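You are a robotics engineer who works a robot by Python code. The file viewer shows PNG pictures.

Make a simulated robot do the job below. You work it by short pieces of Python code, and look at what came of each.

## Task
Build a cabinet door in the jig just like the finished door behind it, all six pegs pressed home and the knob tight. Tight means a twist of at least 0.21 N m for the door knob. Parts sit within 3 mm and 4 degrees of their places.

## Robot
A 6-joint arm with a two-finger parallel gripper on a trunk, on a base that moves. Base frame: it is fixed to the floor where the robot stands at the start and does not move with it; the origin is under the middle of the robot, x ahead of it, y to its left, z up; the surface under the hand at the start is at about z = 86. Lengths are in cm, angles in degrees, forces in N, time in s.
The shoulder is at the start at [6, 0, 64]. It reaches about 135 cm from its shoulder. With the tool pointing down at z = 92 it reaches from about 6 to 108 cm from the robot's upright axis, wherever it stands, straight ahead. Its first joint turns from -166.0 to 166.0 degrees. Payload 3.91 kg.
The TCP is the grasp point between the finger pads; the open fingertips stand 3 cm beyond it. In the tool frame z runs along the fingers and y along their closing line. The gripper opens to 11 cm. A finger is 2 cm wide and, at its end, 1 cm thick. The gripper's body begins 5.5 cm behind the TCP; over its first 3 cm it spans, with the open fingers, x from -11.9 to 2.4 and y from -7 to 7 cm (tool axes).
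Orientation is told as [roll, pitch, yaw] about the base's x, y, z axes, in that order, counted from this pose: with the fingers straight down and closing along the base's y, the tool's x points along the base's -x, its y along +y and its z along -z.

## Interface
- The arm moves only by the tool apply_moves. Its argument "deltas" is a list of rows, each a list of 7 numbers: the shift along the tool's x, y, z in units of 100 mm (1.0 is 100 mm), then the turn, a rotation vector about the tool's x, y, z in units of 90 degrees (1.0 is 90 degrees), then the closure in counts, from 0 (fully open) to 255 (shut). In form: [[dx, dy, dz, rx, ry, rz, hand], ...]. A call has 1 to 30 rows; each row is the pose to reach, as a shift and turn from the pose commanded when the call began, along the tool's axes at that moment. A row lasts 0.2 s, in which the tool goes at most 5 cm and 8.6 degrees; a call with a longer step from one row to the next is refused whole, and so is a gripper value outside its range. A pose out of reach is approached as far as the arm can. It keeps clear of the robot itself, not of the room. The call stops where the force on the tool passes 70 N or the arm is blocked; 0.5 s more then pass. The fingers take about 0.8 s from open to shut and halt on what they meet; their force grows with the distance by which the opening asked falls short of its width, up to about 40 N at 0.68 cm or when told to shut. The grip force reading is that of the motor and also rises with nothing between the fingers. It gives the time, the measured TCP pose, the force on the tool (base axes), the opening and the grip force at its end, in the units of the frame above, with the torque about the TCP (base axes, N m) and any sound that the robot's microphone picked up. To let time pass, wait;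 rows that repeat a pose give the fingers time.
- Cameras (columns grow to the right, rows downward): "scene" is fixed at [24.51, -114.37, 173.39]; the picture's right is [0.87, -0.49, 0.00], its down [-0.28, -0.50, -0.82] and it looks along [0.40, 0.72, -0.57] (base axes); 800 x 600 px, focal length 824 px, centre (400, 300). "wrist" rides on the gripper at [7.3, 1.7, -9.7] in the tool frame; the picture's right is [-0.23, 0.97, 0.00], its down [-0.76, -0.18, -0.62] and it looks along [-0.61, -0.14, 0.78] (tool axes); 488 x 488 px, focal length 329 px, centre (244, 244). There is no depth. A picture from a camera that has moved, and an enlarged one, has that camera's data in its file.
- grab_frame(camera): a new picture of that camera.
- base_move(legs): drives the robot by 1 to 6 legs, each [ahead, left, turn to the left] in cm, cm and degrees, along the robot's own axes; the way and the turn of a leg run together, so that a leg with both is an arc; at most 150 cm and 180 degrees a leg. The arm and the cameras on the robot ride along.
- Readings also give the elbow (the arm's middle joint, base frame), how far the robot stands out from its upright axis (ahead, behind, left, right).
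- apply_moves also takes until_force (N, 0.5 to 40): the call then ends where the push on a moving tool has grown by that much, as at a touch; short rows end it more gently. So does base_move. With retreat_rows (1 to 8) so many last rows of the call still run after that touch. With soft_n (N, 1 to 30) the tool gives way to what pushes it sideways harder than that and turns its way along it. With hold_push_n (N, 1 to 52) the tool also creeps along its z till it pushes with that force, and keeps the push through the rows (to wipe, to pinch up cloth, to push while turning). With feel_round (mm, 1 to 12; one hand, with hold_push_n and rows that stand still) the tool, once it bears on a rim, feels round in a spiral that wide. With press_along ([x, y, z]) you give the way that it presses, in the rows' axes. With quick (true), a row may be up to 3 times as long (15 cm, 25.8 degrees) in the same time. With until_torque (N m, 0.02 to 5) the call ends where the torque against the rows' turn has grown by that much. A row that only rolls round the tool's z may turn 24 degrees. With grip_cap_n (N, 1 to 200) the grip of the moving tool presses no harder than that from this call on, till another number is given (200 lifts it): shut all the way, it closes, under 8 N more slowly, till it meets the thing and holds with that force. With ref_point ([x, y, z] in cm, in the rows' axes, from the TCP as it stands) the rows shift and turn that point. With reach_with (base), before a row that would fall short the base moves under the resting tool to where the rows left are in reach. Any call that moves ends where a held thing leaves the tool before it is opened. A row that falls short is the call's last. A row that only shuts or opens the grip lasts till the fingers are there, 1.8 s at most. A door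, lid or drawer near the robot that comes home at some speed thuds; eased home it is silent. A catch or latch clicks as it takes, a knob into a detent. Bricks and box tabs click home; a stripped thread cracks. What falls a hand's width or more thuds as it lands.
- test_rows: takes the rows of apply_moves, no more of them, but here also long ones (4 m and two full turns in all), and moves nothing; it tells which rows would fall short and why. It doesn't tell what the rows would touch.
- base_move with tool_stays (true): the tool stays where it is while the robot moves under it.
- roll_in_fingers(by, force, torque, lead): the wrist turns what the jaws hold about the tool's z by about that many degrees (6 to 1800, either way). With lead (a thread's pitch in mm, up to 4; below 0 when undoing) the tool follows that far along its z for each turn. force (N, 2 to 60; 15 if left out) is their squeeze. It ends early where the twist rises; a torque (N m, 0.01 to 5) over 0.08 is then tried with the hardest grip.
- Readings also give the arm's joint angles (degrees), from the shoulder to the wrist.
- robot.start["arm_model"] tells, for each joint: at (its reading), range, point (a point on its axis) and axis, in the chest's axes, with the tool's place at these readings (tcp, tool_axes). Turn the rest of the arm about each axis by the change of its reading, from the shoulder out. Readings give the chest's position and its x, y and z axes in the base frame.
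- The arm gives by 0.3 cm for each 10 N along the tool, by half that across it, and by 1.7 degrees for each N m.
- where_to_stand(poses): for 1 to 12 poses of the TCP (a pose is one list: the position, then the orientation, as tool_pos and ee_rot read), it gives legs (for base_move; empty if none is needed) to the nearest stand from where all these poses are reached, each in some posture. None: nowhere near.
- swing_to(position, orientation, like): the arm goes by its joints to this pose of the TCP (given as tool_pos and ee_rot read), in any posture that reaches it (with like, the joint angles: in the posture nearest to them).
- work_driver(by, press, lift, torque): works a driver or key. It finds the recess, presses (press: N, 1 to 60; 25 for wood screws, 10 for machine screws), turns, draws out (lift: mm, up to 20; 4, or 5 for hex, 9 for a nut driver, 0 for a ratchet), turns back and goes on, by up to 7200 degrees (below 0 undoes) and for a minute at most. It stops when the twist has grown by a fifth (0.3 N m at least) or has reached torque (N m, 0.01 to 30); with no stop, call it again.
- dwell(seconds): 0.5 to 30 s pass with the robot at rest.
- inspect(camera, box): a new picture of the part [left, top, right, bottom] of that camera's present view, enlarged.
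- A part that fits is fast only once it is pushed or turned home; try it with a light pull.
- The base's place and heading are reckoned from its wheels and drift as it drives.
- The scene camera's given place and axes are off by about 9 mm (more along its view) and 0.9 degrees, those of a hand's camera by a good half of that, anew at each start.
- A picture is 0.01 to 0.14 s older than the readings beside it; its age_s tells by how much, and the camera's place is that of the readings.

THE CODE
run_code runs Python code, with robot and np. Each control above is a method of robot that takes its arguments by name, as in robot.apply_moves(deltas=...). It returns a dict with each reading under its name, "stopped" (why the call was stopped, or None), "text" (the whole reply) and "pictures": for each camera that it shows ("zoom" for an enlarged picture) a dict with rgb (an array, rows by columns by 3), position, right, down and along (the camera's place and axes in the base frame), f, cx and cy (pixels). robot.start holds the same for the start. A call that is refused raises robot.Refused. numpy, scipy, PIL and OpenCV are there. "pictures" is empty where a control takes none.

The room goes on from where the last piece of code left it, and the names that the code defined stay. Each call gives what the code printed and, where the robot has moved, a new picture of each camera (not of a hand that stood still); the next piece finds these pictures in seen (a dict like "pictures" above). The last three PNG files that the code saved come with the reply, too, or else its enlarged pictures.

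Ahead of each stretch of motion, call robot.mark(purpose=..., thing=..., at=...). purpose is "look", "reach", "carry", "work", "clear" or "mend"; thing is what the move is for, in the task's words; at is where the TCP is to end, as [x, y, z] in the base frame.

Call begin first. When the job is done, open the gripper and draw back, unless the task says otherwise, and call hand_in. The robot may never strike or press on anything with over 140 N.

Request:
begin()

```text
The code runs in /workdir/runs/start0.
clock: 0.0
tool_pos: [65.7, 9.64, 118.05]
ee_rot: [0.0, 0.1, 0.0]
contact_force: [-0.2, 0.2, -0.2]
moment: [0.01, 0.02, 0.0]
width: 10.99
grip_force: 0.0
joint angles: [-9.2, 2.8, 0.0, 75.3, 0.0, 101.7, 9.2]
elbow: [13.39, 1.01, 122.97]
robot x, y, heading: [0.25, 0.22, 0.0]
stands out: [78.3, 30.5, 30.5, 30.5]
chest position: [6.22, 0.01, 63.95]
chest axes: [[1.0, 0.0, -0.0032], [0.0, 1.0, -0.0004], [0.0032, 0.0004, 1.0]]
at 0 s; pictures: scene, wrist
```

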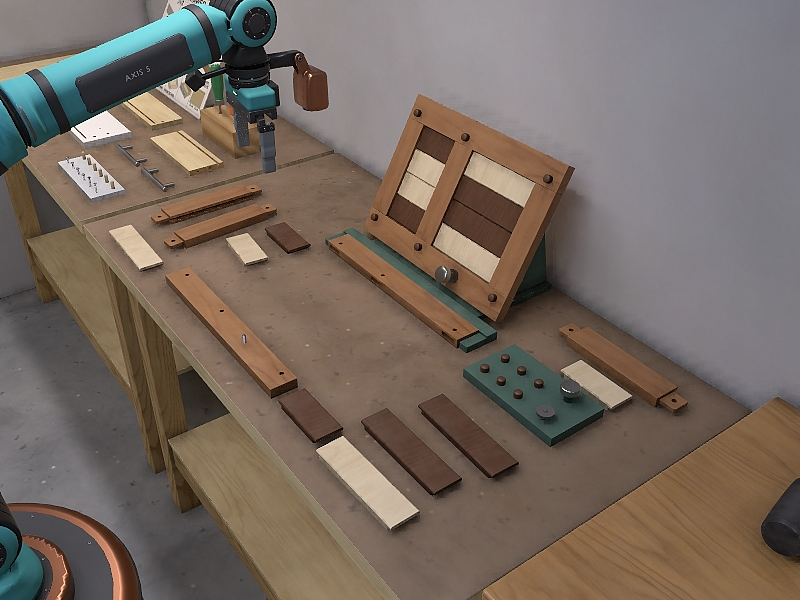

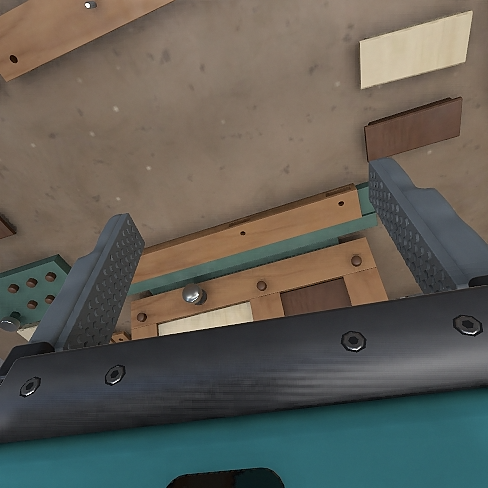

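```python
import json
print({k:v for k,v in robot.start.items() if k not in('pictures',)})
for k,p in robot.start['pictures'].items():
    print(k,{a:b for a,b in p.items() if a!='rgb'})
r=robot.inspect(camera='scene',box=[350,80,590,330])
r=robot.inspect(camera='scene',box=[310,210,520,370])
r=robot.inspect(camera='scene',box=[450,310,700,460])
print(r['text'])
```

```text
{'stopped': None, 'text': 'clock: 0.0\ntool_pos: [65.7, 9.64, 118.05]\nee_rot: [0.0, 0.1, 0.0]\ncontact_force: [-0.2, 0.2, -0.2]\nmoment: [0.01, 0.02, 0.0]\nwidth: 10.99\ngrip_force: 0.0\njoint angles: [-9.2, 2.8, 0.0, 75.3, 0.0, 101.7, 9.2]\nelbow: [13.39, 1.01, 122.97]\nrobot x, y, heading: [0.25, 0.22, 0.0]\nstands out: [78.3, 30.5, 30.5, 30.5]\nchest position: [6.22, 0.01, 63.95]\nchest axes: [[1.0, 0.0, -0.0032], [0.0, 1.0, -0.0004], [0.0032, 0.0004, 1.0]]', 'clock': 0.0, 'tool_pos': [65.7, 9.64, 118.05], 'ee_rot': [0.0, 0.1, 0.0], 'contact_force': [-0.2, 0.2, -0.2], 'moment': [0.01, 0.02, 0.0], 'width': 10.99, 'grip_force': 0.0, 'joint angles': [-9.2, 2.8, 0.0, 75.3, 0.0, 101.7, 9.2], 'elbow': [13.39, 1.01, 122.97], 'robot x, y, heading': [0.25, 0.22, 0.0], 'stands out': [78.3, 30.5, 30.5, 30.5], 'chest position': [6.22, 0.01, 63.95], 'chest axes': [[1.0, 0.0, -0.0032], [0.0, 1.0, -0.0004], [0.0032, 0.0004, 1.0]], 'arm_model': {'at': [-9.2, 2.79, 0.0, 75.35, -0.02, 101.74, 9.21], 'range': [[-164.0, 164.0], [-84.0, 118.0], [0.0, 0.0], [2.0, 147.0], [-164.0, 164.0], [-115.0, 115.0], [-172.0, 172.0]], 'point': [[-0.16, -0.02, -14.93], [-0.2, -0.02, 0.07], [0.59, 0.11, 17.84], [7.02, 1.16, 59.08], [22.97, 3.74, 67.26], [58.89, 9.56, 75.02], [58.93, 9.56, 68.02]], 'axis': [[0.0032, 0.0004, -1.0], [-0.1599, 0.9871, -0.0002], [0.0, 0.0, 0.0], [-0.1599, 0.9871, -0.0002], [0.9654, 0.1564, 0.2087], [-0.1598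, 0.9872, -0.0005], [0.0054, 0.0003, -1.0]], 'slides': [False, False, False, False, False, False, False], 'tcp': [59.0, 9.57, 54.52], 'tool_axes': [[-1.0, 0.0003, -0.0054], [0.0003, 1.0, 0.0003], [0.0054, 0.0003, -1.0]]}}
scene {'position': array([  24.51, -114.37,  173.39]), 'right': array([ 0.8734, -0.487 ,  0.    ]), 'down': array([-0.2787, -0.4998, -0.82  ]), 'along': array([ 0.3994,  0.7162, -0.5723]), 'f': 824.2, 'cx': 400.0, 'cy': 300.0, 'age_s': 0.044}
wrist {'position': array([ 58.54,  11.22, 127.59]), 'right': array([ 2.273e-01,  9.739e-01, -5.000e-04]), 'down': array([ 0.7629, -0.1777,  0.6216]), 'along': array([ 0.6052, -0.1417, -0.7834]), 'f': 329.2, 'cx': 244.0, 'cy': 244.0, 'age_s': 0.036}
3.20 times; it has an f, cx and cy of its own
at 0 s; pictures: 002_zoom.png, 003_zoom.png, 004_zoom.png
```

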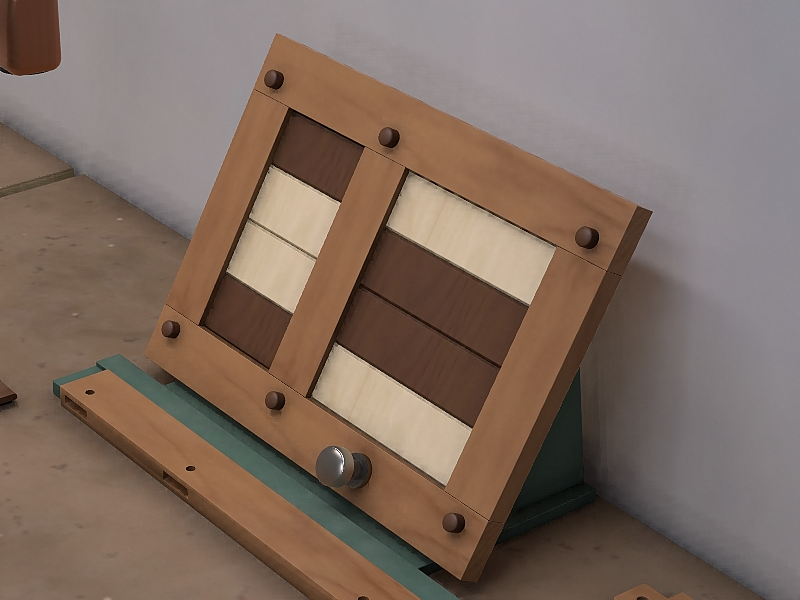

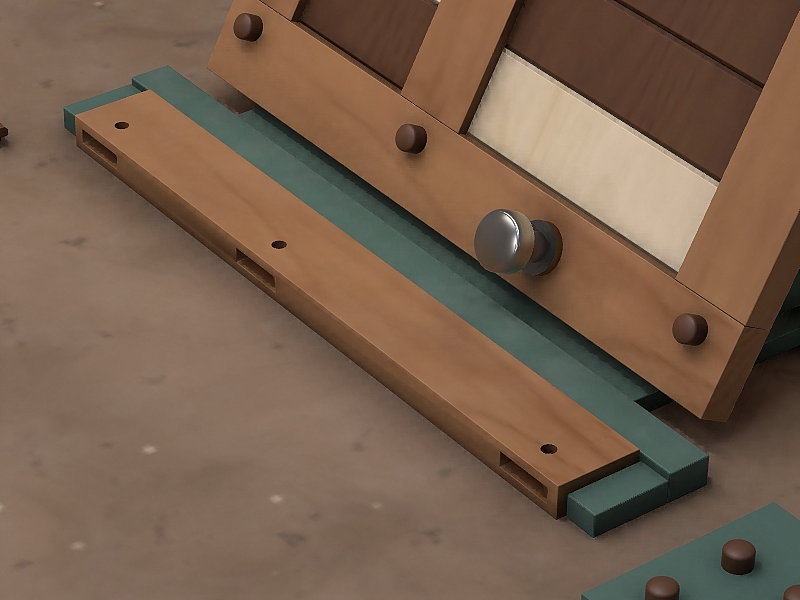

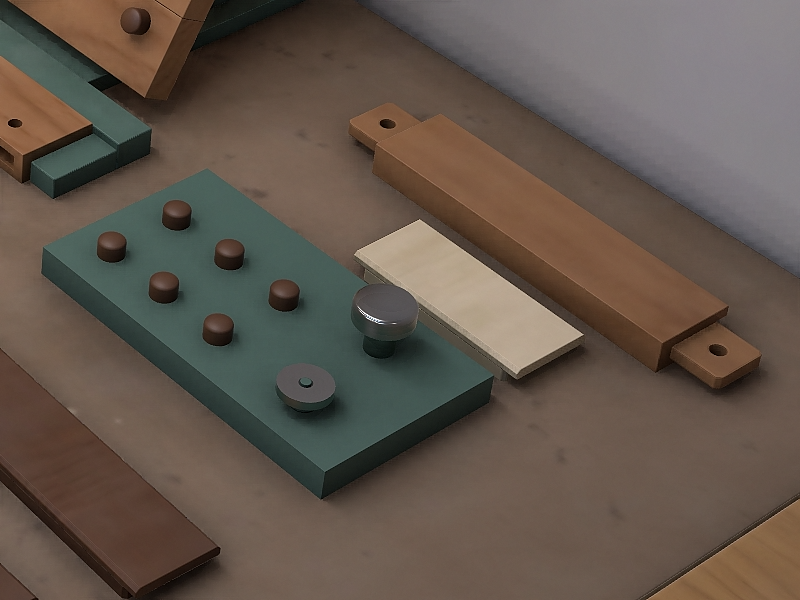

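```python
r=robot.inspect(camera='scene',box=[100,160,320,290])
r=robot.inspect(camera='scene',box=[150,255,350,455])
r=robot.inspect(camera='scene',box=[270,370,530,540])
```

```text
at 0 s; pictures: 005_zoom.png, 006_zoom.png, 007_zoom.png
```

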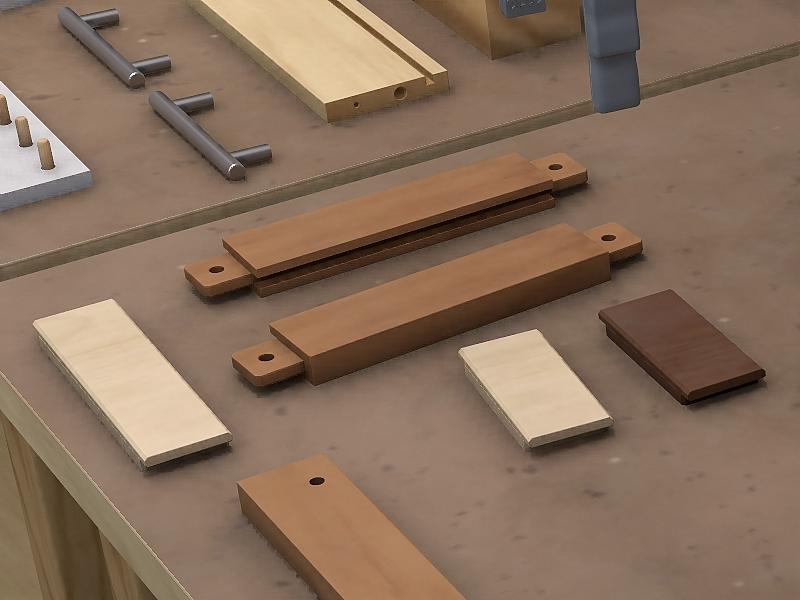

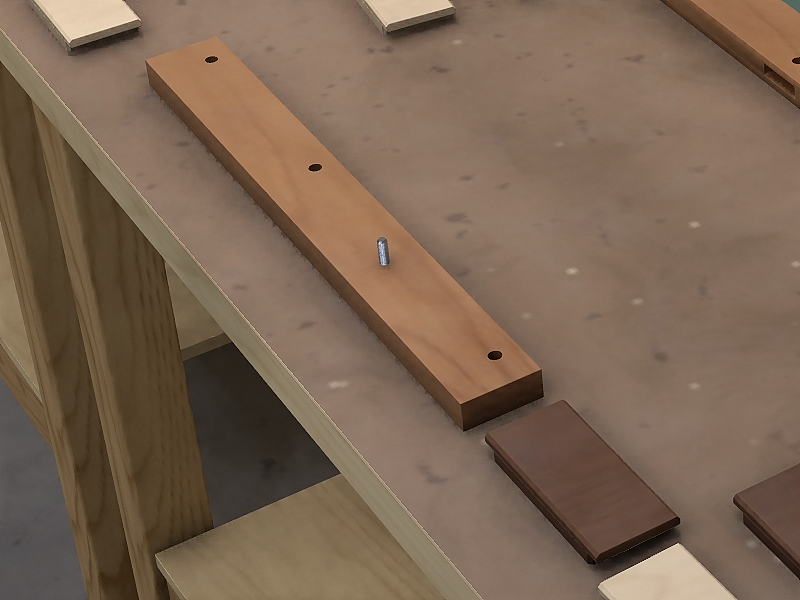

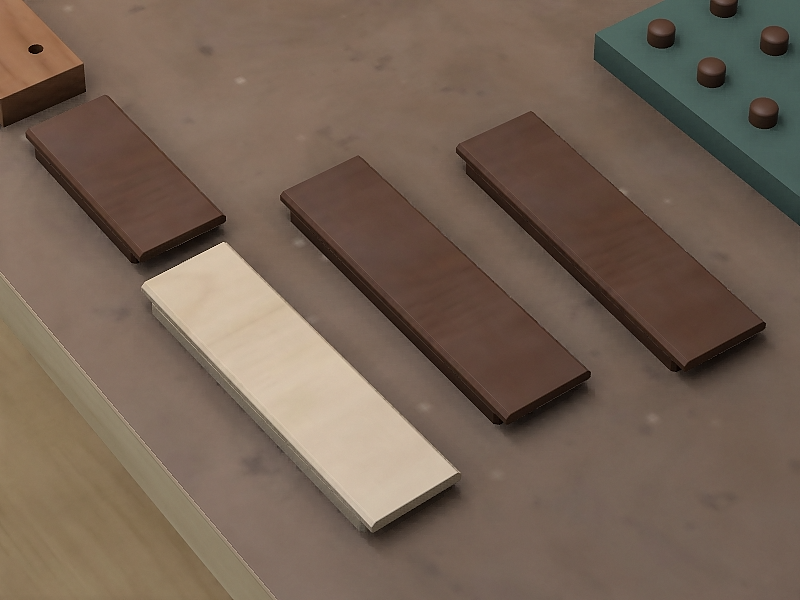

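```python
r=robot.inspect(camera='wrist',box=[100,150,400,350])
r=robot.inspect(camera='wrist',box=[330,0,488,180])
r=robot.inspect(camera='wrist',box=[0,0,200,100])
```

```text
at 0 s; pictures: 008_zoom.png, 009_zoom.png, 010_zoom.png
```

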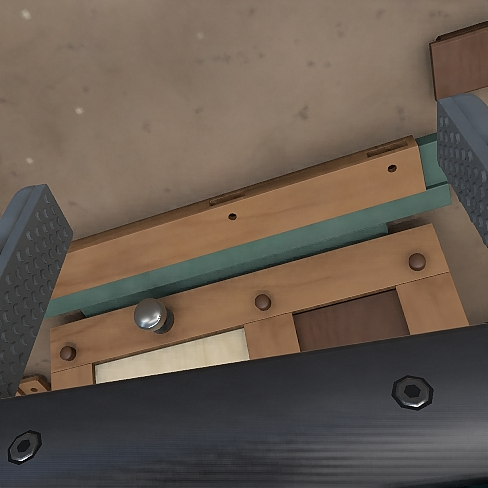

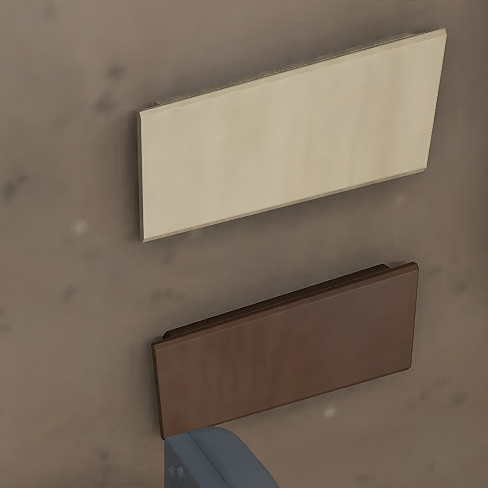

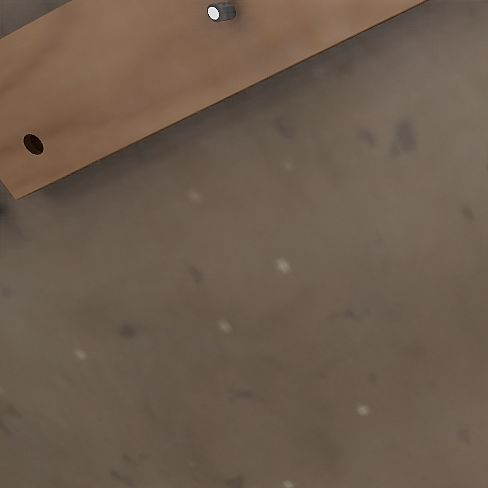

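```python
from PIL import Image, ImageDraw
import cv2
Z={}
def zoom(name,cam,box):
    r=robot.inspect(camera=cam,box=box)
    Z[name]=r['pictures']['zoom']; return Z[name]
def ray(p,u,v):
    d=np.array(p['along'])+np.array(p['right'])*(u-p['cx'])/p['f']+np.array(p['down'])*(v-p['cy'])/p['f']
    return np.array(p['position'],float),d/np.linalg.norm(d)
def bp(p,u,v,z):
    o,d=ray(p,u,v); return o+d*(z-o[2])/d[2]
def proj(p,X):
    d=np.array(X,float)-np.array(p['position']); 
    a=d@np.array(p['along']); return np.array([p['cx']+p['f']*(d@np.array(p['right']))/a,p['cy']+p['f']*(d@np.array(p['down']))/a])
np.set_printoptions(precision=2,suppress=True,linewidth=150)
zoom('railA','scene',[145,175,285,260])
zoom('railC','scene',[555,315,695,420])
zoom('slats','scene',[215,210,325,275])
```

```text
at 0 s; pictures: 011_zoom.png, 012_zoom.png, 013_zoom.png
```

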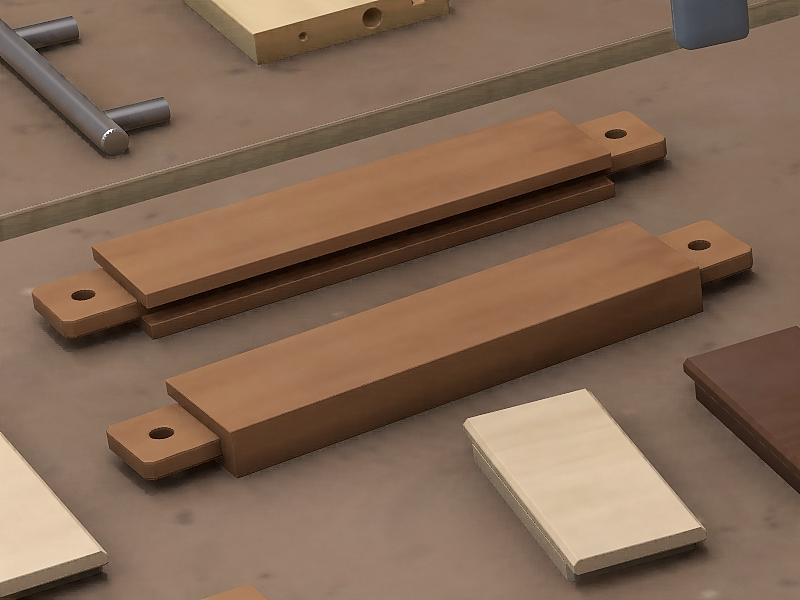

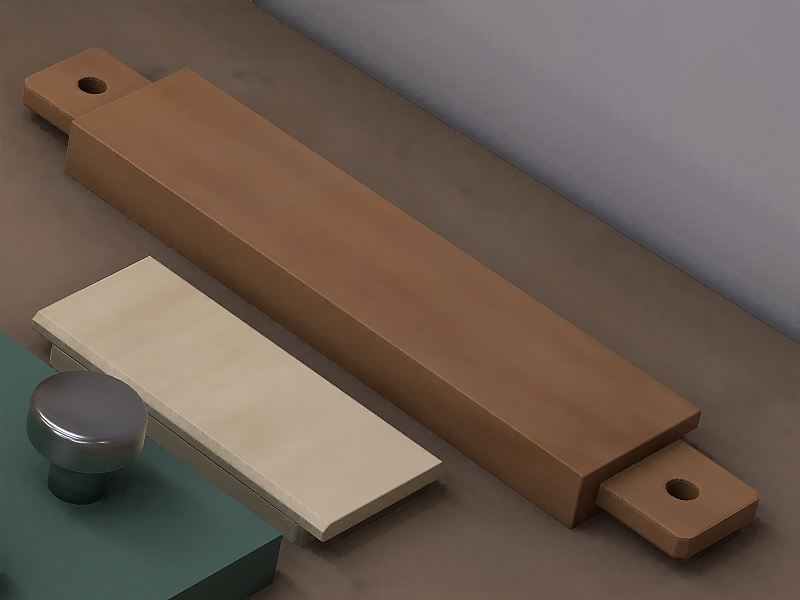

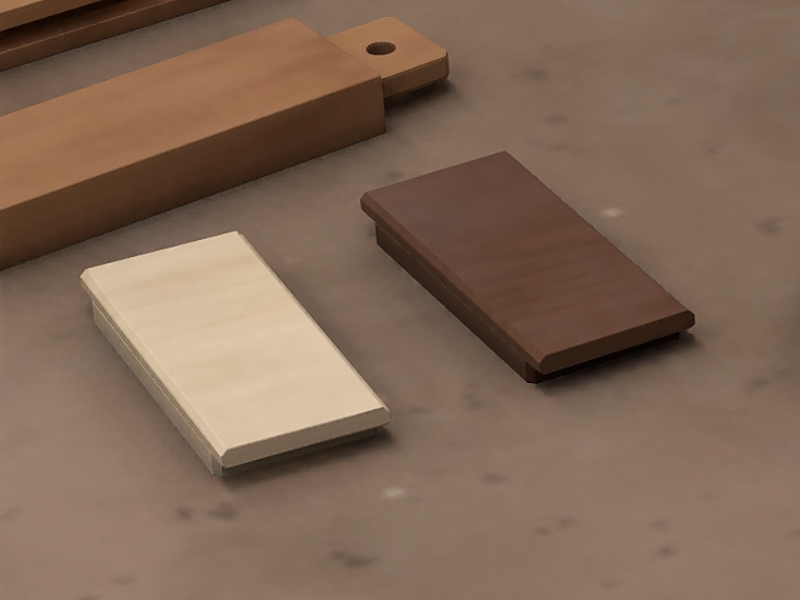

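```python
zoom('jigL','scene',[318,220,418,295])
zoom('jigR','scene',[415,295,515,370])
zoom('tray','scene',[460,340,610,452])
```

```text
at 0 s; pictures: 014_zoom.png, 015_zoom.png, 016_zoom.png
```

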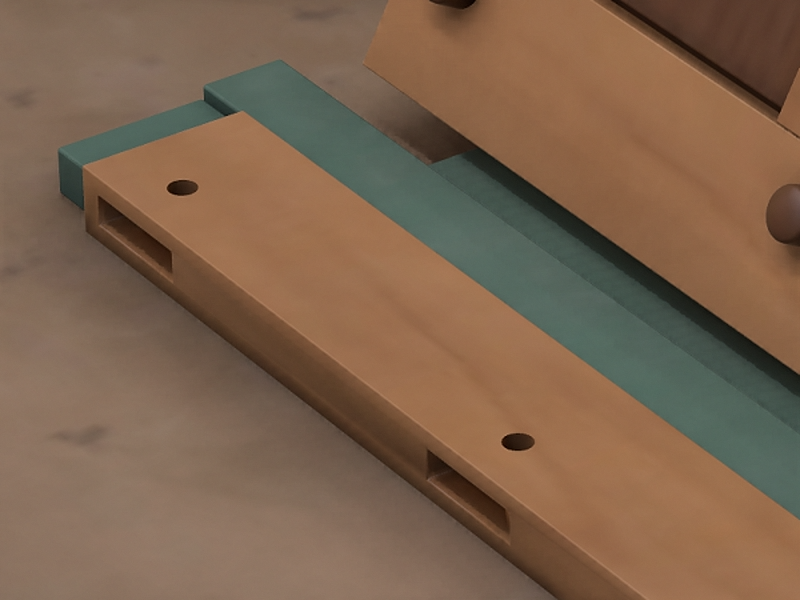

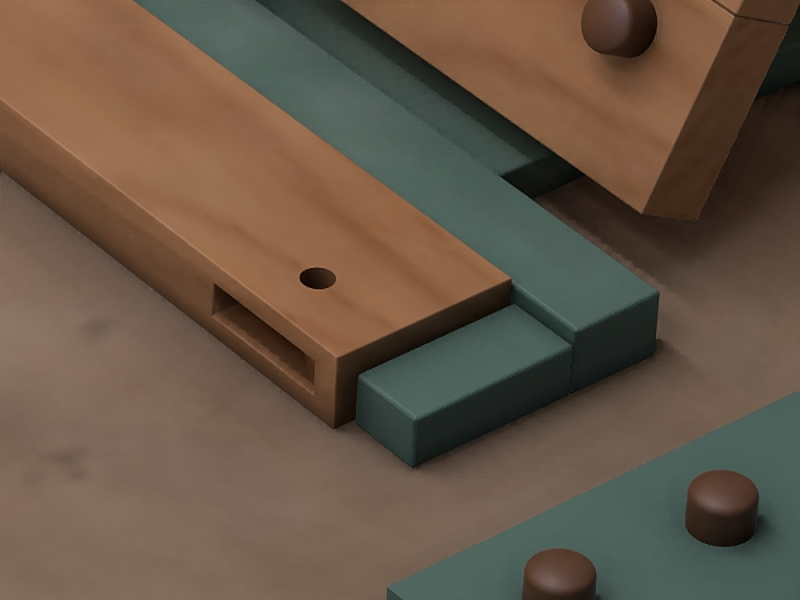

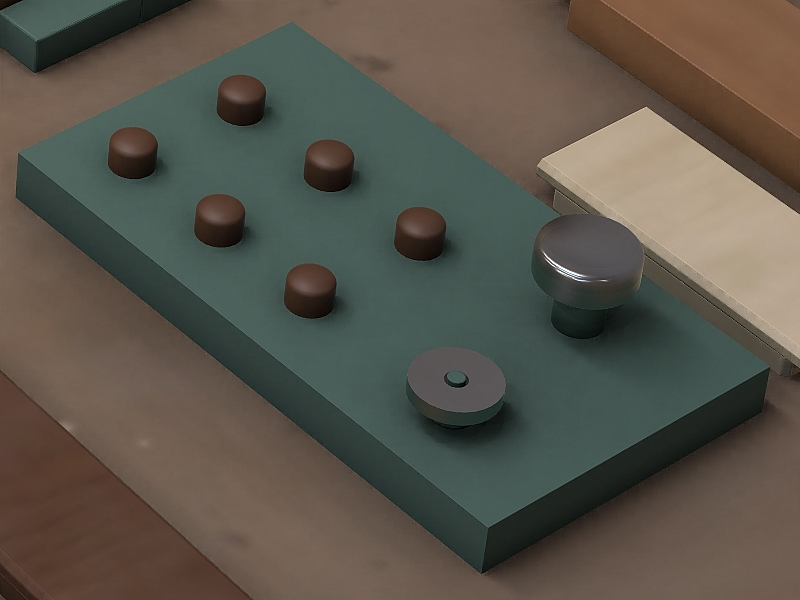

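```python
zoom('st2a','scene',[155,258,275,348])
zoom('st2b','scene',[225,320,345,410])
zoom('doorknob','scene',[405,235,525,325])
```

```text
at 0 s; pictures: 017_zoom.png, 018_zoom.png, 019_zoom.png
```

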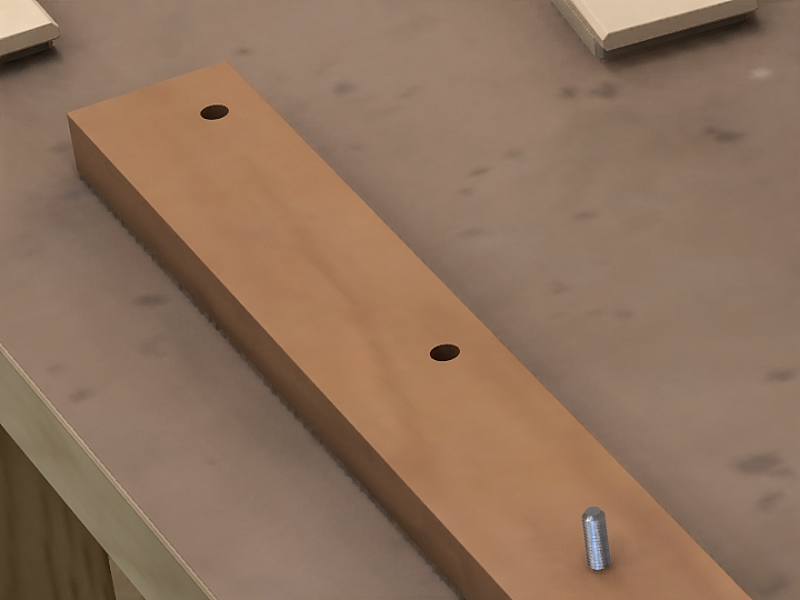

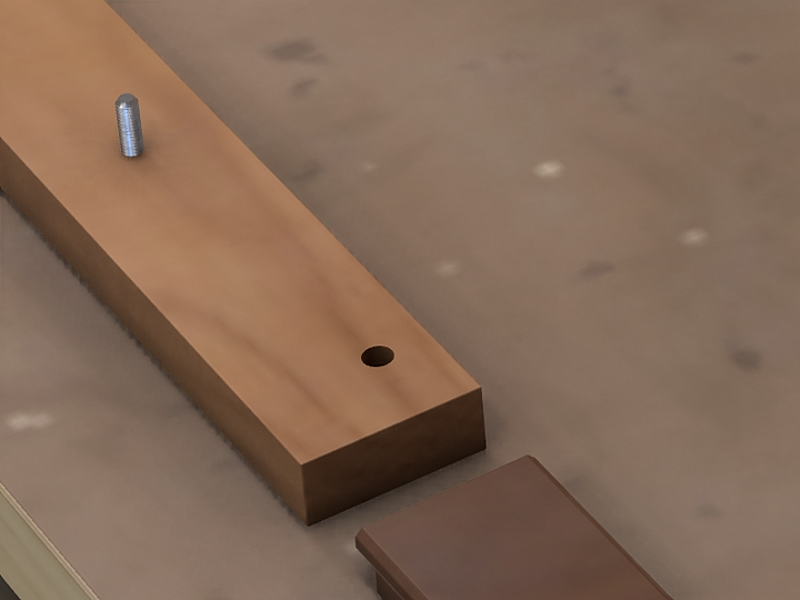

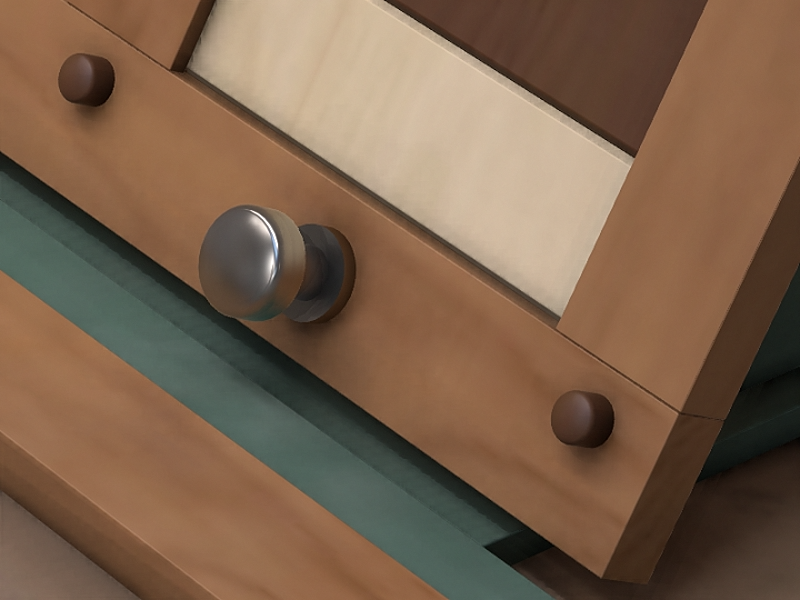

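```python
T=86.0
def tri(obs):
    A=np.zeros((3,3));b=np.zeros(3)
    for p,u,v in obs:
        o,d=ray(p,u,v);M=np.eye(3)-np.outer(d,d);A+=M;b+=M@o
    X=np.linalg.solve(A,b)
    return X,[proj(p,X)-[u,v] for p,u,v in obs]
def height(p,top,bot,z0=T):
    B=bp(p,*bot,z0);o,d=ray(p,*top)
    t=((B-o)[:2]@d[:2])/(d[:2]@d[:2]);return B,(o+d*t)[2]-z0
print('stile h',height(Z['jigR'],(337,357),(334,429)),height(Z['st2b'],(302,463),(308,525)),height(Z['jigL'],(83,166),(87,234)))
print('rail h',height(Z['railC'],(583,476),(573,530)),height(Z['railA'],(231,432),(237,478)))
print('tray h',height(Z['tray'],(489,527),(484,572)))
H=T+2.2
def show(n,pts,z):
    P=np.array([bp(Z[n],u,v,z) for u,v in pts]);print(n,z);print(P);return P
show('jigL',[(83,166),(243,111),(182,187),(517,441)],H)
show('jigR',[(337,357),(512,281),(317,278)],H)
show('st2a',[(67,114),(228,62),(214,112),(444,352),(599,567)],H)
show('st2b',[(302,463),(481,387),(377,356),(132,153)],H)
show('railA',[(91,247),(146,294),(611,153),(552,109),(166,380),(231,432),(700,267),(631,221)],H)
show('railC',[(73,121),(189,68),(701,411),(583,476)],H)
show('railA',[(83,295),(616,133),(161,433),(699,244)],T+1.6)
show('railC',[(92,85),(682,489)],T+1.6)
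```

```text
stile h (array([ 86.9, -22.4,  86. ]), np.float64(1.9388758993061117)) (array([ 54.42, -18.91,  86.  ]), np.float64(1.934371002840166)) (array([81.65, 17.77, 86.  ]), np.float64(2.0054822428306522))
rail h (array([105.98, -50.06,  86.  ]), np.float64(1.9369246012477959)) (array([56.45, 32.08, 86.  ]), np.float64(1.889621673000292))
tray h (array([ 86.47, -48.94,  86.  ]), np.float64(1.7098240760975756))
jigL 88.2
[[81.52 17.47 88.2 ]
 [86.24 17.96 88.2 ]
 [83.25 15.33 88.2 ]
 [85.09  1.   88.2 ]]
jigR 88.2
[[ 86.7  -22.68  88.2 ]
 [ 91.4  -22.25  88.2 ]
 [ 87.81 -20.12  88.2 ]]
st2a 88.2
[[49.23 21.01 88.2 ]
 [54.04 21.45 88.2 ]
 [52.89 19.09 88.2 ]
 [54.71  4.72 88.2 ]
 [55.04 -6.1  88.2 ]]
st2b 88.2
[[ 54.36 -19.22  88.2 ]
 [ 59.12 -18.73  88.2 ]
 [ 57.39 -16.46  88.2 ]
 [ 55.04  -6.07  88.2 ]]
railA 88.2
[[55.88 47.35 88.2 ]
 [56.64 42.78 88.2 ]
 [75.68 45.01 88.2 ]
 [74.98 49.69 88.2 ]
 [55.46 36.23 88.2 ]
 [56.4  31.54 88.2 ]
 [75.3  34.74 88.2 ]
 [74.35 39.39 88.2 ]]
railC 88.2
[[103.63 -31.02  88.2 ]
 [108.35 -30.64  88.2 ]
 [110.41 -49.79  88.2 ]
 [105.69 -50.2   88.2 ]]
railA 87.6
[[54.8  44.96 87.6 ]
 [76.82 47.65 87.6 ]
 [54.44 33.71 87.6 ]
 [76.29 37.5  87.6 ]]
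railC 87.6
[[105.82 -29.3   87.6 ]
 [108.23 -51.45  87.6 ]]
at 0 s; pictures: none, as the robot has not moved
```

```python
S0=robot.start['pictures']['scene'];W0=robot.start['pictures']['wrist']
for n,(u,v) in dict(tFL=(84,224),tFR=(400,600),tBL=(335,152),tBR=(750,412),tR=(470,598)).items(): print(n,bp(S0,u,v,T))
H=T+2.0
zoom('slL','scene',[100,215,180,275]);zoom('slR','scene',[300,385,530,540]);
th=np.radians(7.3);U=np.array([np.cos(th),np.sin(th),0]);V=np.array([-np.sin(th),np.cos(th),0])
def uv(P): P=np.array(P);return np.stack([P@U,P@V,P[...,2]],-1)
zoom('door','scene',[350,80,590,330])
for n,pts,z in [('slats',[(80,272),(238,232),(389,410),(222,455),(361,195),(505,151),(694,314),(540,362)],T+1.3),('railC',[(33,318),(151,256),(444,463),(324,533)],T+1.3),('tray',[(19,154),(292,23),(769,369),(489,527)],T+1.75),('tray',[(132,141),(241,88),(219,208),(329,153),(310,277),(420,221)],T+2.85),('tray',[(456,378)],T+3.2),('tray',[(588,244)],T+4.8)]:
    print(uv(show(n,pts,z)))
print('door bottom', uv(bp(Z['doorknob'],648,583,T)), uv(bp(Z['jigR'],698,220,T)))
print(robot.where_to_stand(poses=[[107,-40.4,89,0,0,-83],[66,46,89,0,0,7],[45,38,89,0,0,-83],[98,-42,89,0,0,-83]])['text'])
```

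```text
tFL [40.39 52.6  86.  ]
tFR [ 54.41 -60.75  86.  ]
tBL [102.75  59.23  86.  ]
tBR [118.12 -57.94  86.  ]
tR [ 62.01 -64.67  86.  ]
slats 87.3
[[64.21 29.8  87.3 ]
 [68.87 29.75 87.3 ]
 [69.06 18.73 87.3 ]
 [64.31 18.77 87.3 ]
 [72.7  30.02 87.3 ]
 [77.29 30.38 87.3 ]
 [78.34 19.31 87.3 ]
 [73.61 19.04 87.3 ]]
[[67.48 21.4  87.3 ]
 [72.1  20.76 87.3 ]
 [70.88  9.8  87.3 ]
 [66.18 10.45 87.3 ]
 [75.92 20.54 87.3 ]
 [80.53 20.31 87.3 ]
 [80.16  9.2  87.3 ]
 [75.43  9.53 87.3 ]]
railC 87.3
[[ 97.64 -36.88  87.3 ]
 [102.37 -36.33  87.3 ]
 [103.6  -47.27  87.3 ]
 [ 98.84 -47.85  87.3 ]]
[[ 92.17 -48.99  87.3 ]
 [ 96.93 -49.04  87.3 ]
 [ 96.75 -60.05  87.3 ]
 [ 91.96 -60.02  87.3 ]]
tray 87.75
[[ 83.81 -29.2   87.75]
 [ 94.85 -27.96  87.75]
 [ 97.35 -47.75  87.75]
 [ 86.41 -48.94  87.75]]
[[ 79.42 -39.62  87.75]
 [ 90.53 -39.78  87.75]
 [ 90.49 -59.73  87.75]
 [ 79.49 -59.52  87.75]]
tray 88.85
[[ 86.35 -31.44  88.85]
 [ 90.69 -30.95  88.85]
 [ 86.86 -35.28  88.85]
 [ 91.2  -34.79  88.85]
 [ 87.4  -39.09  88.85]
 [ 91.69 -38.64  88.85]]
[[ 81.66 -42.16  88.85]
 [ 86.03 -42.22  88.85]
 [ 81.67 -46.03  88.85]
 [ 86.04 -46.1   88.85]
 [ 81.72 -49.88  88.85]
 [ 86.04 -49.98  88.85]]
tray 89.2
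[[ 88.2  -44.89  89.2 ]]
[[ 81.78 -55.73  89.2 ]]
tray 90.8
[[ 93.72 -43.54  90.8 ]]
[[ 87.43 -55.1   90.8 ]]
door bottom [ 94.67 -32.28  86.  ] [ 94.67 -32.3   86.  ]
legs: [[22.5, -15.0, 0.0]]
at 0 s; pictures: scene, wrist, 020_zoom.png, 021_zoom.png, 022_zoom.png
```

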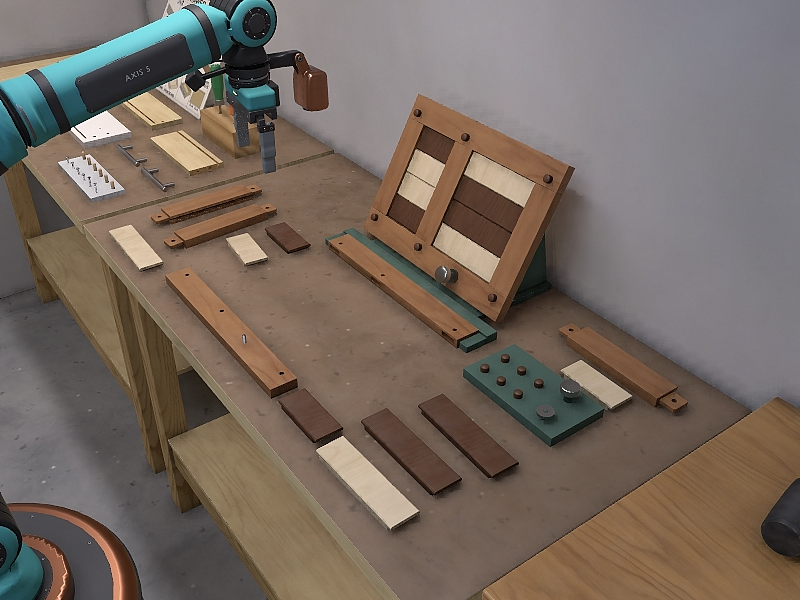

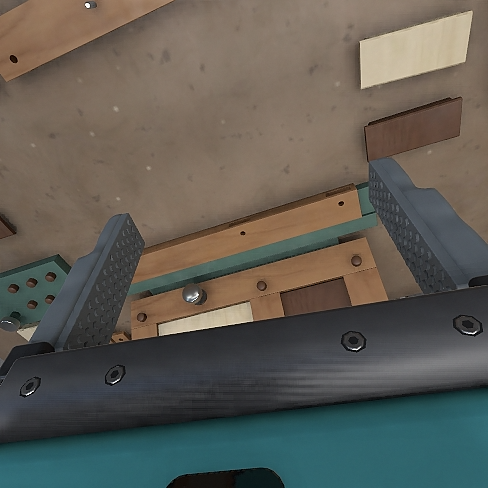

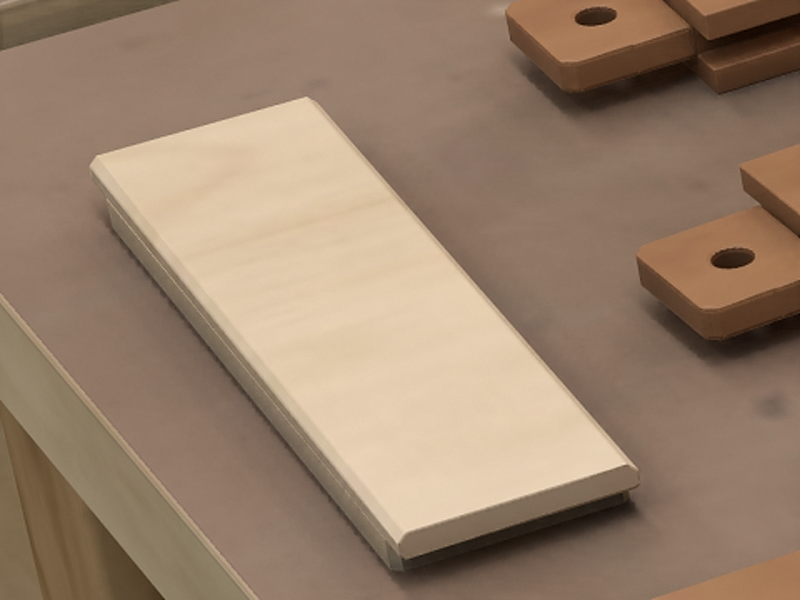

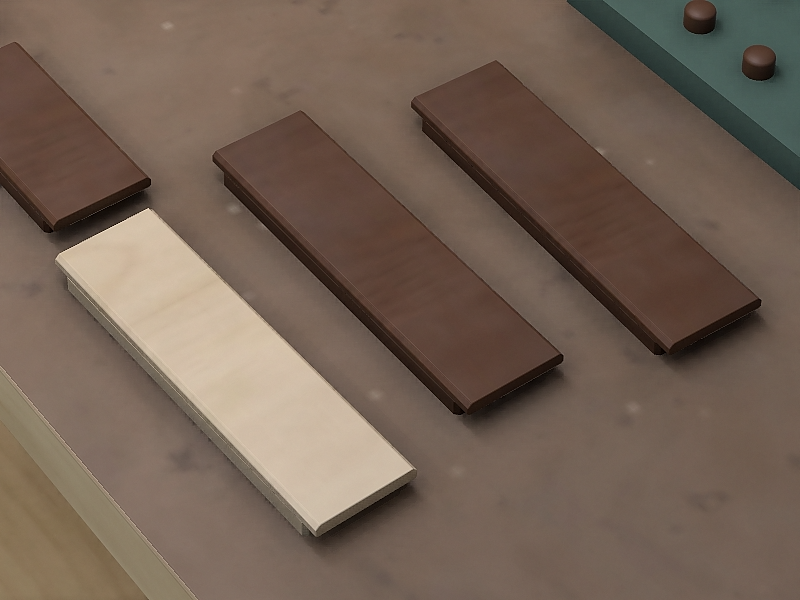

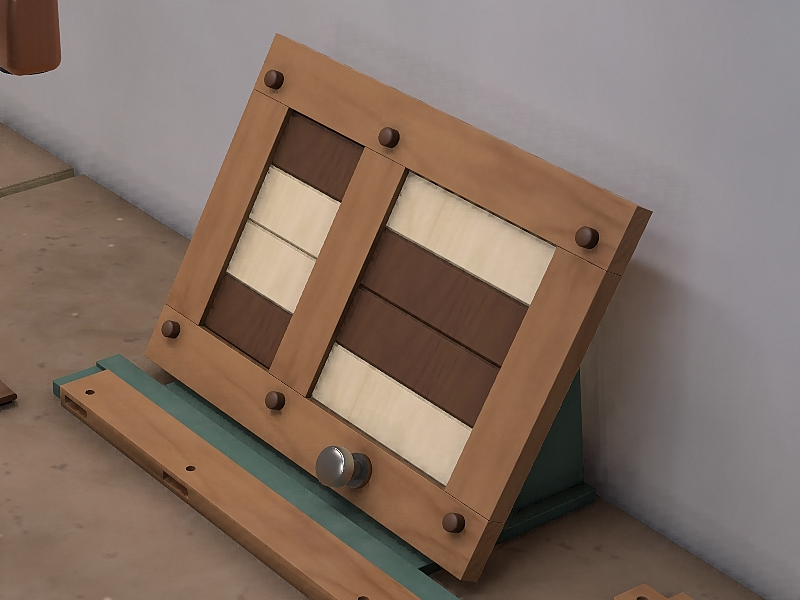

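```python
from scipy.spatial.transform import Rotation as Rot
R0=np.diag([-1.,1,-1])
def Rof(e): return Rot.from_euler('xyz',e,degrees=True).as_matrix()@R0
def Ry(yaw): return Rof([0,0,yaw])
last=robot.start
def row(p0,Ra,p,R,g):
    d=Ra.T@(np.array(p,float)-p0)/10
    rv=Rot.from_matrix(Ra.T@R).as_rotvec(degrees=True)/90
    return [*map(float,d),*map(float,rv),int(round(g))]
p0=np.array(last['tool_pos']);Ra=Rof(last['ee_rot'])
for dx,dy in [(10,-10),(12,-14),(14,-18)]:
  for P,yaw in [([107,-40.4,89],-83),([107,-40.4,89],97),([107,-40.4,100],-83),([107,-40.4,100],97),([66,46,100],7),([45,38,100],-83),([45,38,89],97),([83.3,15.3,100],97)]:
    q=np.array(P)-[dx,dy,0]
    print(dx,dy,P,yaw,round(np.hypot(*q[:2]),1),robot.test_rows(deltas=[row(p0,Ra,q,Ry(yaw),0)])['text'][:200])
# model door plane
pts=[(277,33),(639,205),(464,580),(145,353)]
from scipy.optimize import least_squares
def f(x):
    o=x[:3];a=np.radians(x[3]);up=U*np.cos(a)+np.array([0,0,np.sin(a)])
    C=[o+up*x[4]+V*40.5,o+up*x[4],o,o+V*40.5]
    return np.concatenate([proj(Z['door'],c)-p for c,p in zip(C,pts)])
s=least_squares(f,[96,-20,87,60,28.8]);print(s.x,uv(s.x[:3]),s.fun)
```

```text
10 -10 [107, -40.4, 89] -83 101.7 every row is in reach
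10 -10 [107, -40.4, 89] 97 101.7 every row is in reach
10 -10 [107, -40.4, 100] -83 101.7 every row is in reach
10 -10 [107, -40.4, 100] 97 101.7 every row is in reach
10 -10 [66, 46, 100] 7 79.2 every row is in reach
10 -10 [45, 38, 100] -83 59.4 every row is in reach
10 -10 [45, 38, 89] 97 59.4 every row is in reach
10 -10 [83.3, 15.3, 100] 97 77.5 every row is in reach
12 -14 [107, -40.4, 89] -83 98.6 every row is in reach
12 -14 [107, -40.4, 89] 97 98.6 every row is in reach
12 -14 [107, -40.4, 100] -83 98.6 every row is in reach
12 -14 [107, -40.4, 100] 97 98.6 every row is in reach
12 -14 [66, 46, 100] 7 80.7 every row is in reach
12 -14 [45, 38, 100] -83 61.6 every row is in reach
12 -14 [45, 38, 89] 97 61.6 every row is in reach
12 -14 [83.3, 15.3, 100] 97 77.1 every row is in reach
14 -18 [107, -40.4, 89] -83 95.7 every row is in reach
14 -18 [107, -40.4, 89] 97 95.7 every row is in reach
14 -18 [107, -40.4, 100] -83 95.7 every row is in reach
14 -18 [107, -40.4, 100] 97 95.7 every row is in reach
14 -18 [66, 46, 100] 7 82.5 every row is in reach
14 -18 [45, 38, 100] -83 64.0 every row is in reach
14 -18 [45, 38, 89] 97 64.0 every row is in reach
14 -18 [83.3, 15.3, 100] 97 76.9 every row is in reach
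[ 94.98 -22.22  88.75  61.7   28.98] [ 91.39 -34.1   88.75] [-0.08 -1.74  0.2   1.56 -0.72 -0.54  0.68  0.51]
at 0 s; pictures: scene, wrist
```

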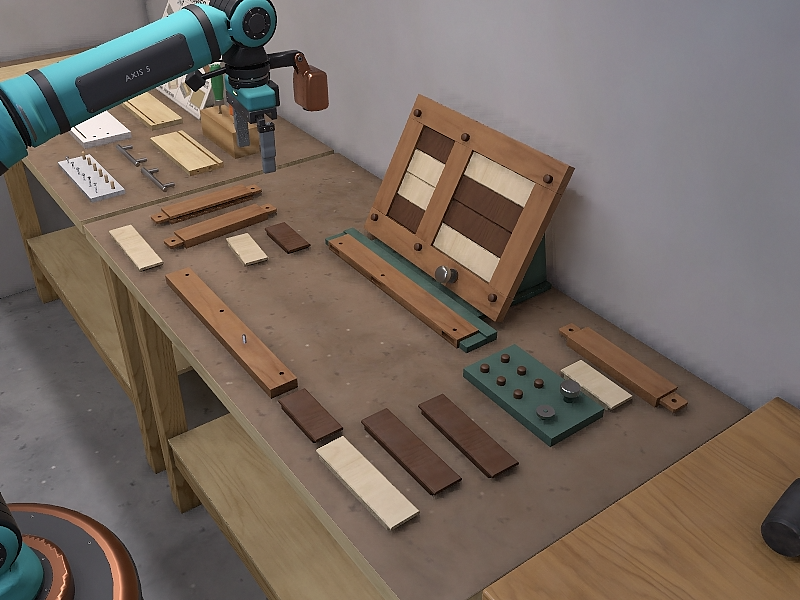

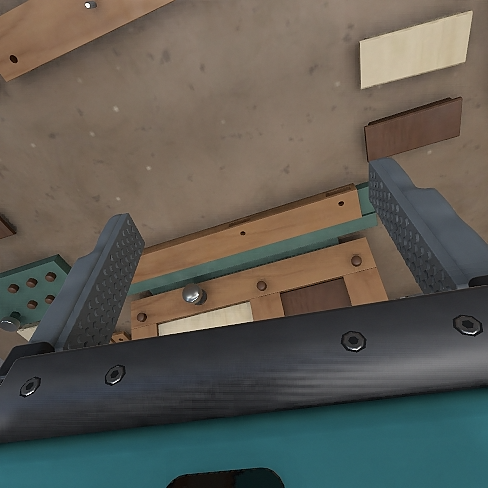

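```python
AM=robot.start['arm_model']
def fk(q):
    M=np.eye(4);pts=[]
    for i in range(7):
        a=np.array(AM['axis'][i]);p=np.array(AM['point'][i])
        pts.append((M@np.r_[p,1])[:3])
        if np.linalg.norm(a)<.5: continue
        Rm=Rot.from_rotvec(a/np.linalg.norm(a)*np.radians(q[i]-AM['at'][i])).as_matrix()
        Tm=np.eye(4);Tm[:3,:3]=Rm;Tm[:3,3]=p-Rm@p;M=M@Tm
    return (M@np.r_[AM['tcp'],1])[:3],M[:3,:3]@np.array(AM['tool_axes']).T,np.array(pts)
def ik(P,R,chest,q0=None):
    q0=np.array(AM['at'] if q0 is None else q0,float)
    def f(q):
        p,Rr,_=fk(q);return np.r_[p+chest-P,Rot.from_matrix(Rr@R.T).as_rotvec()*30,0.001*(q-q0),q[2]]
    s=least_squares(f,q0);return s.x,fk(s.x)[2]+chest
def edge_clear(pts):
    best=[]
    for a,b in [(pts[1],pts[3]),(pts[2],pts[3]),(pts[1],pts[2])]:
        L=a+np.linspace(0,1,100)[:,None]*(b-a);u=L@U
        best.append(np.min(np.hypot(np.maximum(46.5-u,0),np.maximum(L[:,2]-86,0))))
    return np.round(best,1)
for bx,by in [(8,-10),(10,-10),(12,-14),(8,-20),(12,-20),(14,-20),(12,-28)]:
    ch=np.array([6+bx,by,64.])
    out=[]
    for P,yaw in [([107,-40.4,89],-83),([66,46,89],7),([83.3,15.3,91],-83),([45,38,89],-83),([55,-25,89],-83)]:
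        q,pts=ik(np.array(P),Ry(yaw),ch);out.append((edge_clear(pts)[0],np.round(q[[0,1,3,5,6]])))
    print(bx,by,'base gap',round(46.5-30.5-np.array([bx,by,0])@U,1),out)
zoom('armz','scene',[0,0,340,255]);zoom('basez','scene',[0,400,267,600]);
```

```text
8 -10 base gap 9.3 [(np.float64(9.4), array([18., 42., 48., 90., 65.])), (np.float64(26.0), array([-47.,  18.,  87.,  75.,  40.])), (np.float64(25.1), array([-20.,  15.,  89.,  76., 103.])), (np.float64(33.1), array([-57.,  -0., 110.,  71., 140.])), (np.float64(34.1), array([ 20., -13., 122.,  71.,  63.]))]
10 -10 base gap 7.4 [(np.float64(9.9), array([18., 40., 53., 88., 65.])), (np.float64(24.8), array([-48.,  17.,  89.,  75.,  41.])), (np.float64(24.2), array([-21.,  13.,  91.,  75., 104.])), (np.float64(31.4), array([-59.,  -1., 111.,  70., 142.])), (np.float64(32.1), array([ 21., -15., 124.,  72.,  62.]))]
12 -14 base gap 5.9 [(np.float64(11.0), array([16., 36., 60., 85., 67.])), (np.float64(23.1), array([-51.,  18.,  87.,  75.,  44.])), (np.float64(23.1), array([-24.,  13.,  92.,  75., 107.])), (np.float64(29.5), array([-62.,   1., 108.,  71., 145.])), (np.float64(30.6), array([ 16., -19., 126.,  72.,  67.]))]
8 -20 base gap 10.6 [(np.float64(12.1), array([12., 39., 54., 87., 71.])), (np.float64(24.4), array([-52.,  26.,  76.,  79.,  45.])), (np.float64(24.5), array([-27.,  19.,  84.,  78., 110.])), (np.float64(32.4), array([-62.,   8., 101.,  72., 145.])), (np.float64(35.4), array([  7., -16., 124.,  72.,  76.]))]
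12 -20 base gap 6.6 [(np.float64(12.4), array([13., 34., 63., 84., 70.])), (np.float64(22.3), array([-54.,  23.,  80.,  77.,  47.])), (np.float64(22.8), array([-28.,  16.,  88.,  76., 111.])), (np.float64(29.1), array([-65.,   6., 103.,  71., 148.])), (np.float64(31.4), array([  8., -20., 127.,  73.,  75.]))]
14 -20 base gap 4.7 [(np.float64(12.1), array([13., 31., 67., 82., 70.])), (np.float64(21.1), array([-55.,  22.,  81.,  77.,  48.])), (np.float64(21.8), array([-29.,  14.,  91.,  76., 112.])), (np.float64(27.5), array([-66.,   5., 104.,  71., 149.])), (np.float64(29.4), array([  8., -22., 129.,  73.,  75.]))]
12 -28 base gap 7.7 [(np.float64(13.8), array([ 8., 32., 66., 83., 75.])), (np.float64(20.8), array([-57.,  30.,  69.,  81.,  50.])), (np.float64(22.0), array([-33.,  20.,  83.,  78., 116.])), (np.float64(28.7), array([-68.,  13.,  94.,  73., 150.])), (np.float64(32.4), array([ -5., -20., 128.,  73.,  88.]))]
at 0 s; pictures: 050_zoom.png, 051_zoom.png
```

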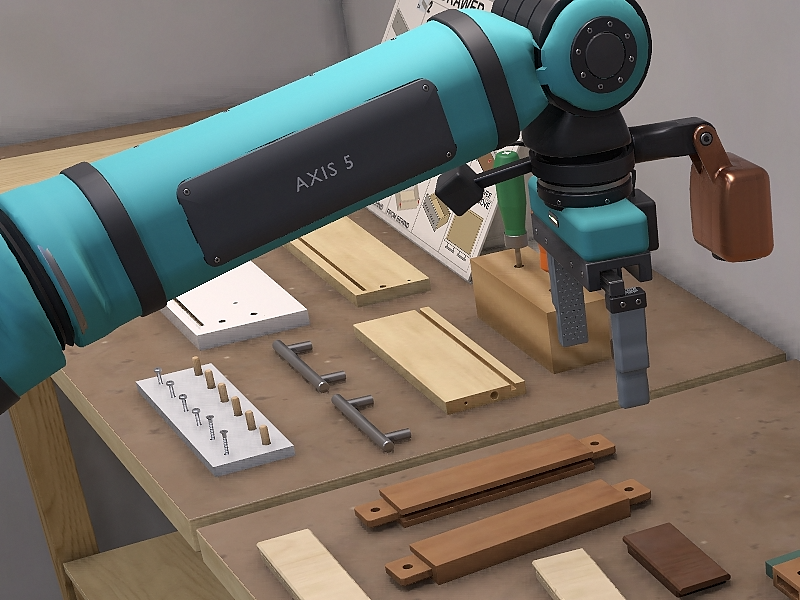

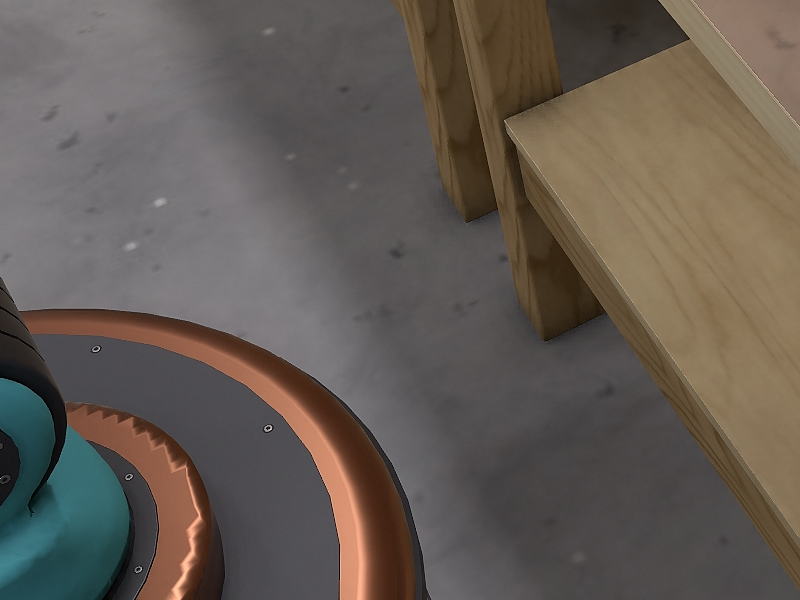

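```python
from scipy.spatial.transform import Slerp
LOG=[];PICS={}
def G(w): return int(round(np.clip(255*(1-w/11.0),0,255)))
state=dict(g=0)
def note(r,name=None):
    global last
    last=r;LOG.append({k:v for k,v in r.items() if k!='pictures'})
    if name:
        for c,p in r['pictures'].items(): PICS[name+'_'+c[0]]=dict(p,tool=np.array(r['tool_pos']),rot=np.array(r['ee_rot']),width=r['width'])
    P=np.array(r['tool_pos'])
    print('t',r['clock'],'pos',P,'uv',uv(P)[:2],'rot',r['ee_rot'],'F',r['contact_force'],'M',r['moment'],'w',r['width'],'gf',r['grip_force'],'STOP' if r['stopped'] else '',r['stopped'] or '')
    ex=[l for l in r['text'].split('\n') if not any(l.startswith(k) for k in ['clock','tool_pos','ee_rot','contact_force','moment','width','grip_force','joint angles','elbow','robot x','stands out','chest'])]
    if ex: print('   ',ex)
    return r
PICS['start_w']=dict(W0,tool=np.array(robot.start['tool_pos']),rot=np.array(robot.start['ee_rot']));PICS['start_s']=S0
robot.mark(purpose='reach',thing='far door rail',at=[75.7,-12.4,118])
r=note(robot.base_move(legs=[[10,-22,0]]),'base');print(r['text'])
def camrel(r):
    p=r['pictures']['wrist'];R=Rof(r['ee_rot'])
    return R.T@(p['position']-np.array(r['tool_pos'])),R.T@p['right'],R.T@p['along']
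np.set_printoptions(precision=3)
print(camrel(robot.start),camrel(r));print({a:b for a,b in r['pictures']['scene'].items() if a!='rgb'})
```

```text
t 1.9 pos [ 75.86 -12.71 117.97] uv [ 73.63 -22.25] rot [0.0, 0.1, -0.2] F [-0.7, 0.4, -0.6] M [0.01, -0.01, 0.01] w 10.99 gf 0.2  
clock: 1.9
tool_pos: [75.86, -12.71, 117.97]
ee_rot: [0.0, 0.1, -0.2]
contact_force: [-0.7, 0.4, -0.6]
moment: [0.01, -0.01, 0.01]
width: 10.99
grip_force: 0.2
joint angles: [-9.2, 2.7, 0.0, 75.4, 0.0, 101.8, 9.2]
elbow: [23.59, -20.76, 122.75]
robot x, y, heading: [10.18, -22.18, -0.3]
stands out: [78.2, 30.5, 30.5, 30.5]
chest position: [16.53, -21.91, 63.96]
chest axes: [[1.0, -0.0041, -0.003], [0.0041, 1.0, -0.0007], [0.003, 0.0006, 1.0]]
Traceback (most recent call last):
  File "code11", line 23, in <module>
    print(camrel(robot.start),camrel(r));print({a:b for a,b in r['pictures']['scene'].items() if a!='rgb'})
                              ~~~~~~^^^
  File "code11", line 20, in camrel
    p=r['pictures']['wrist'];R=Rof(r['ee_rot'])
      ~~~~~~~~~~~~~^^^^^^^^^
KeyError: 'wrist'
at 2 s; pictures: scene, wrist
```

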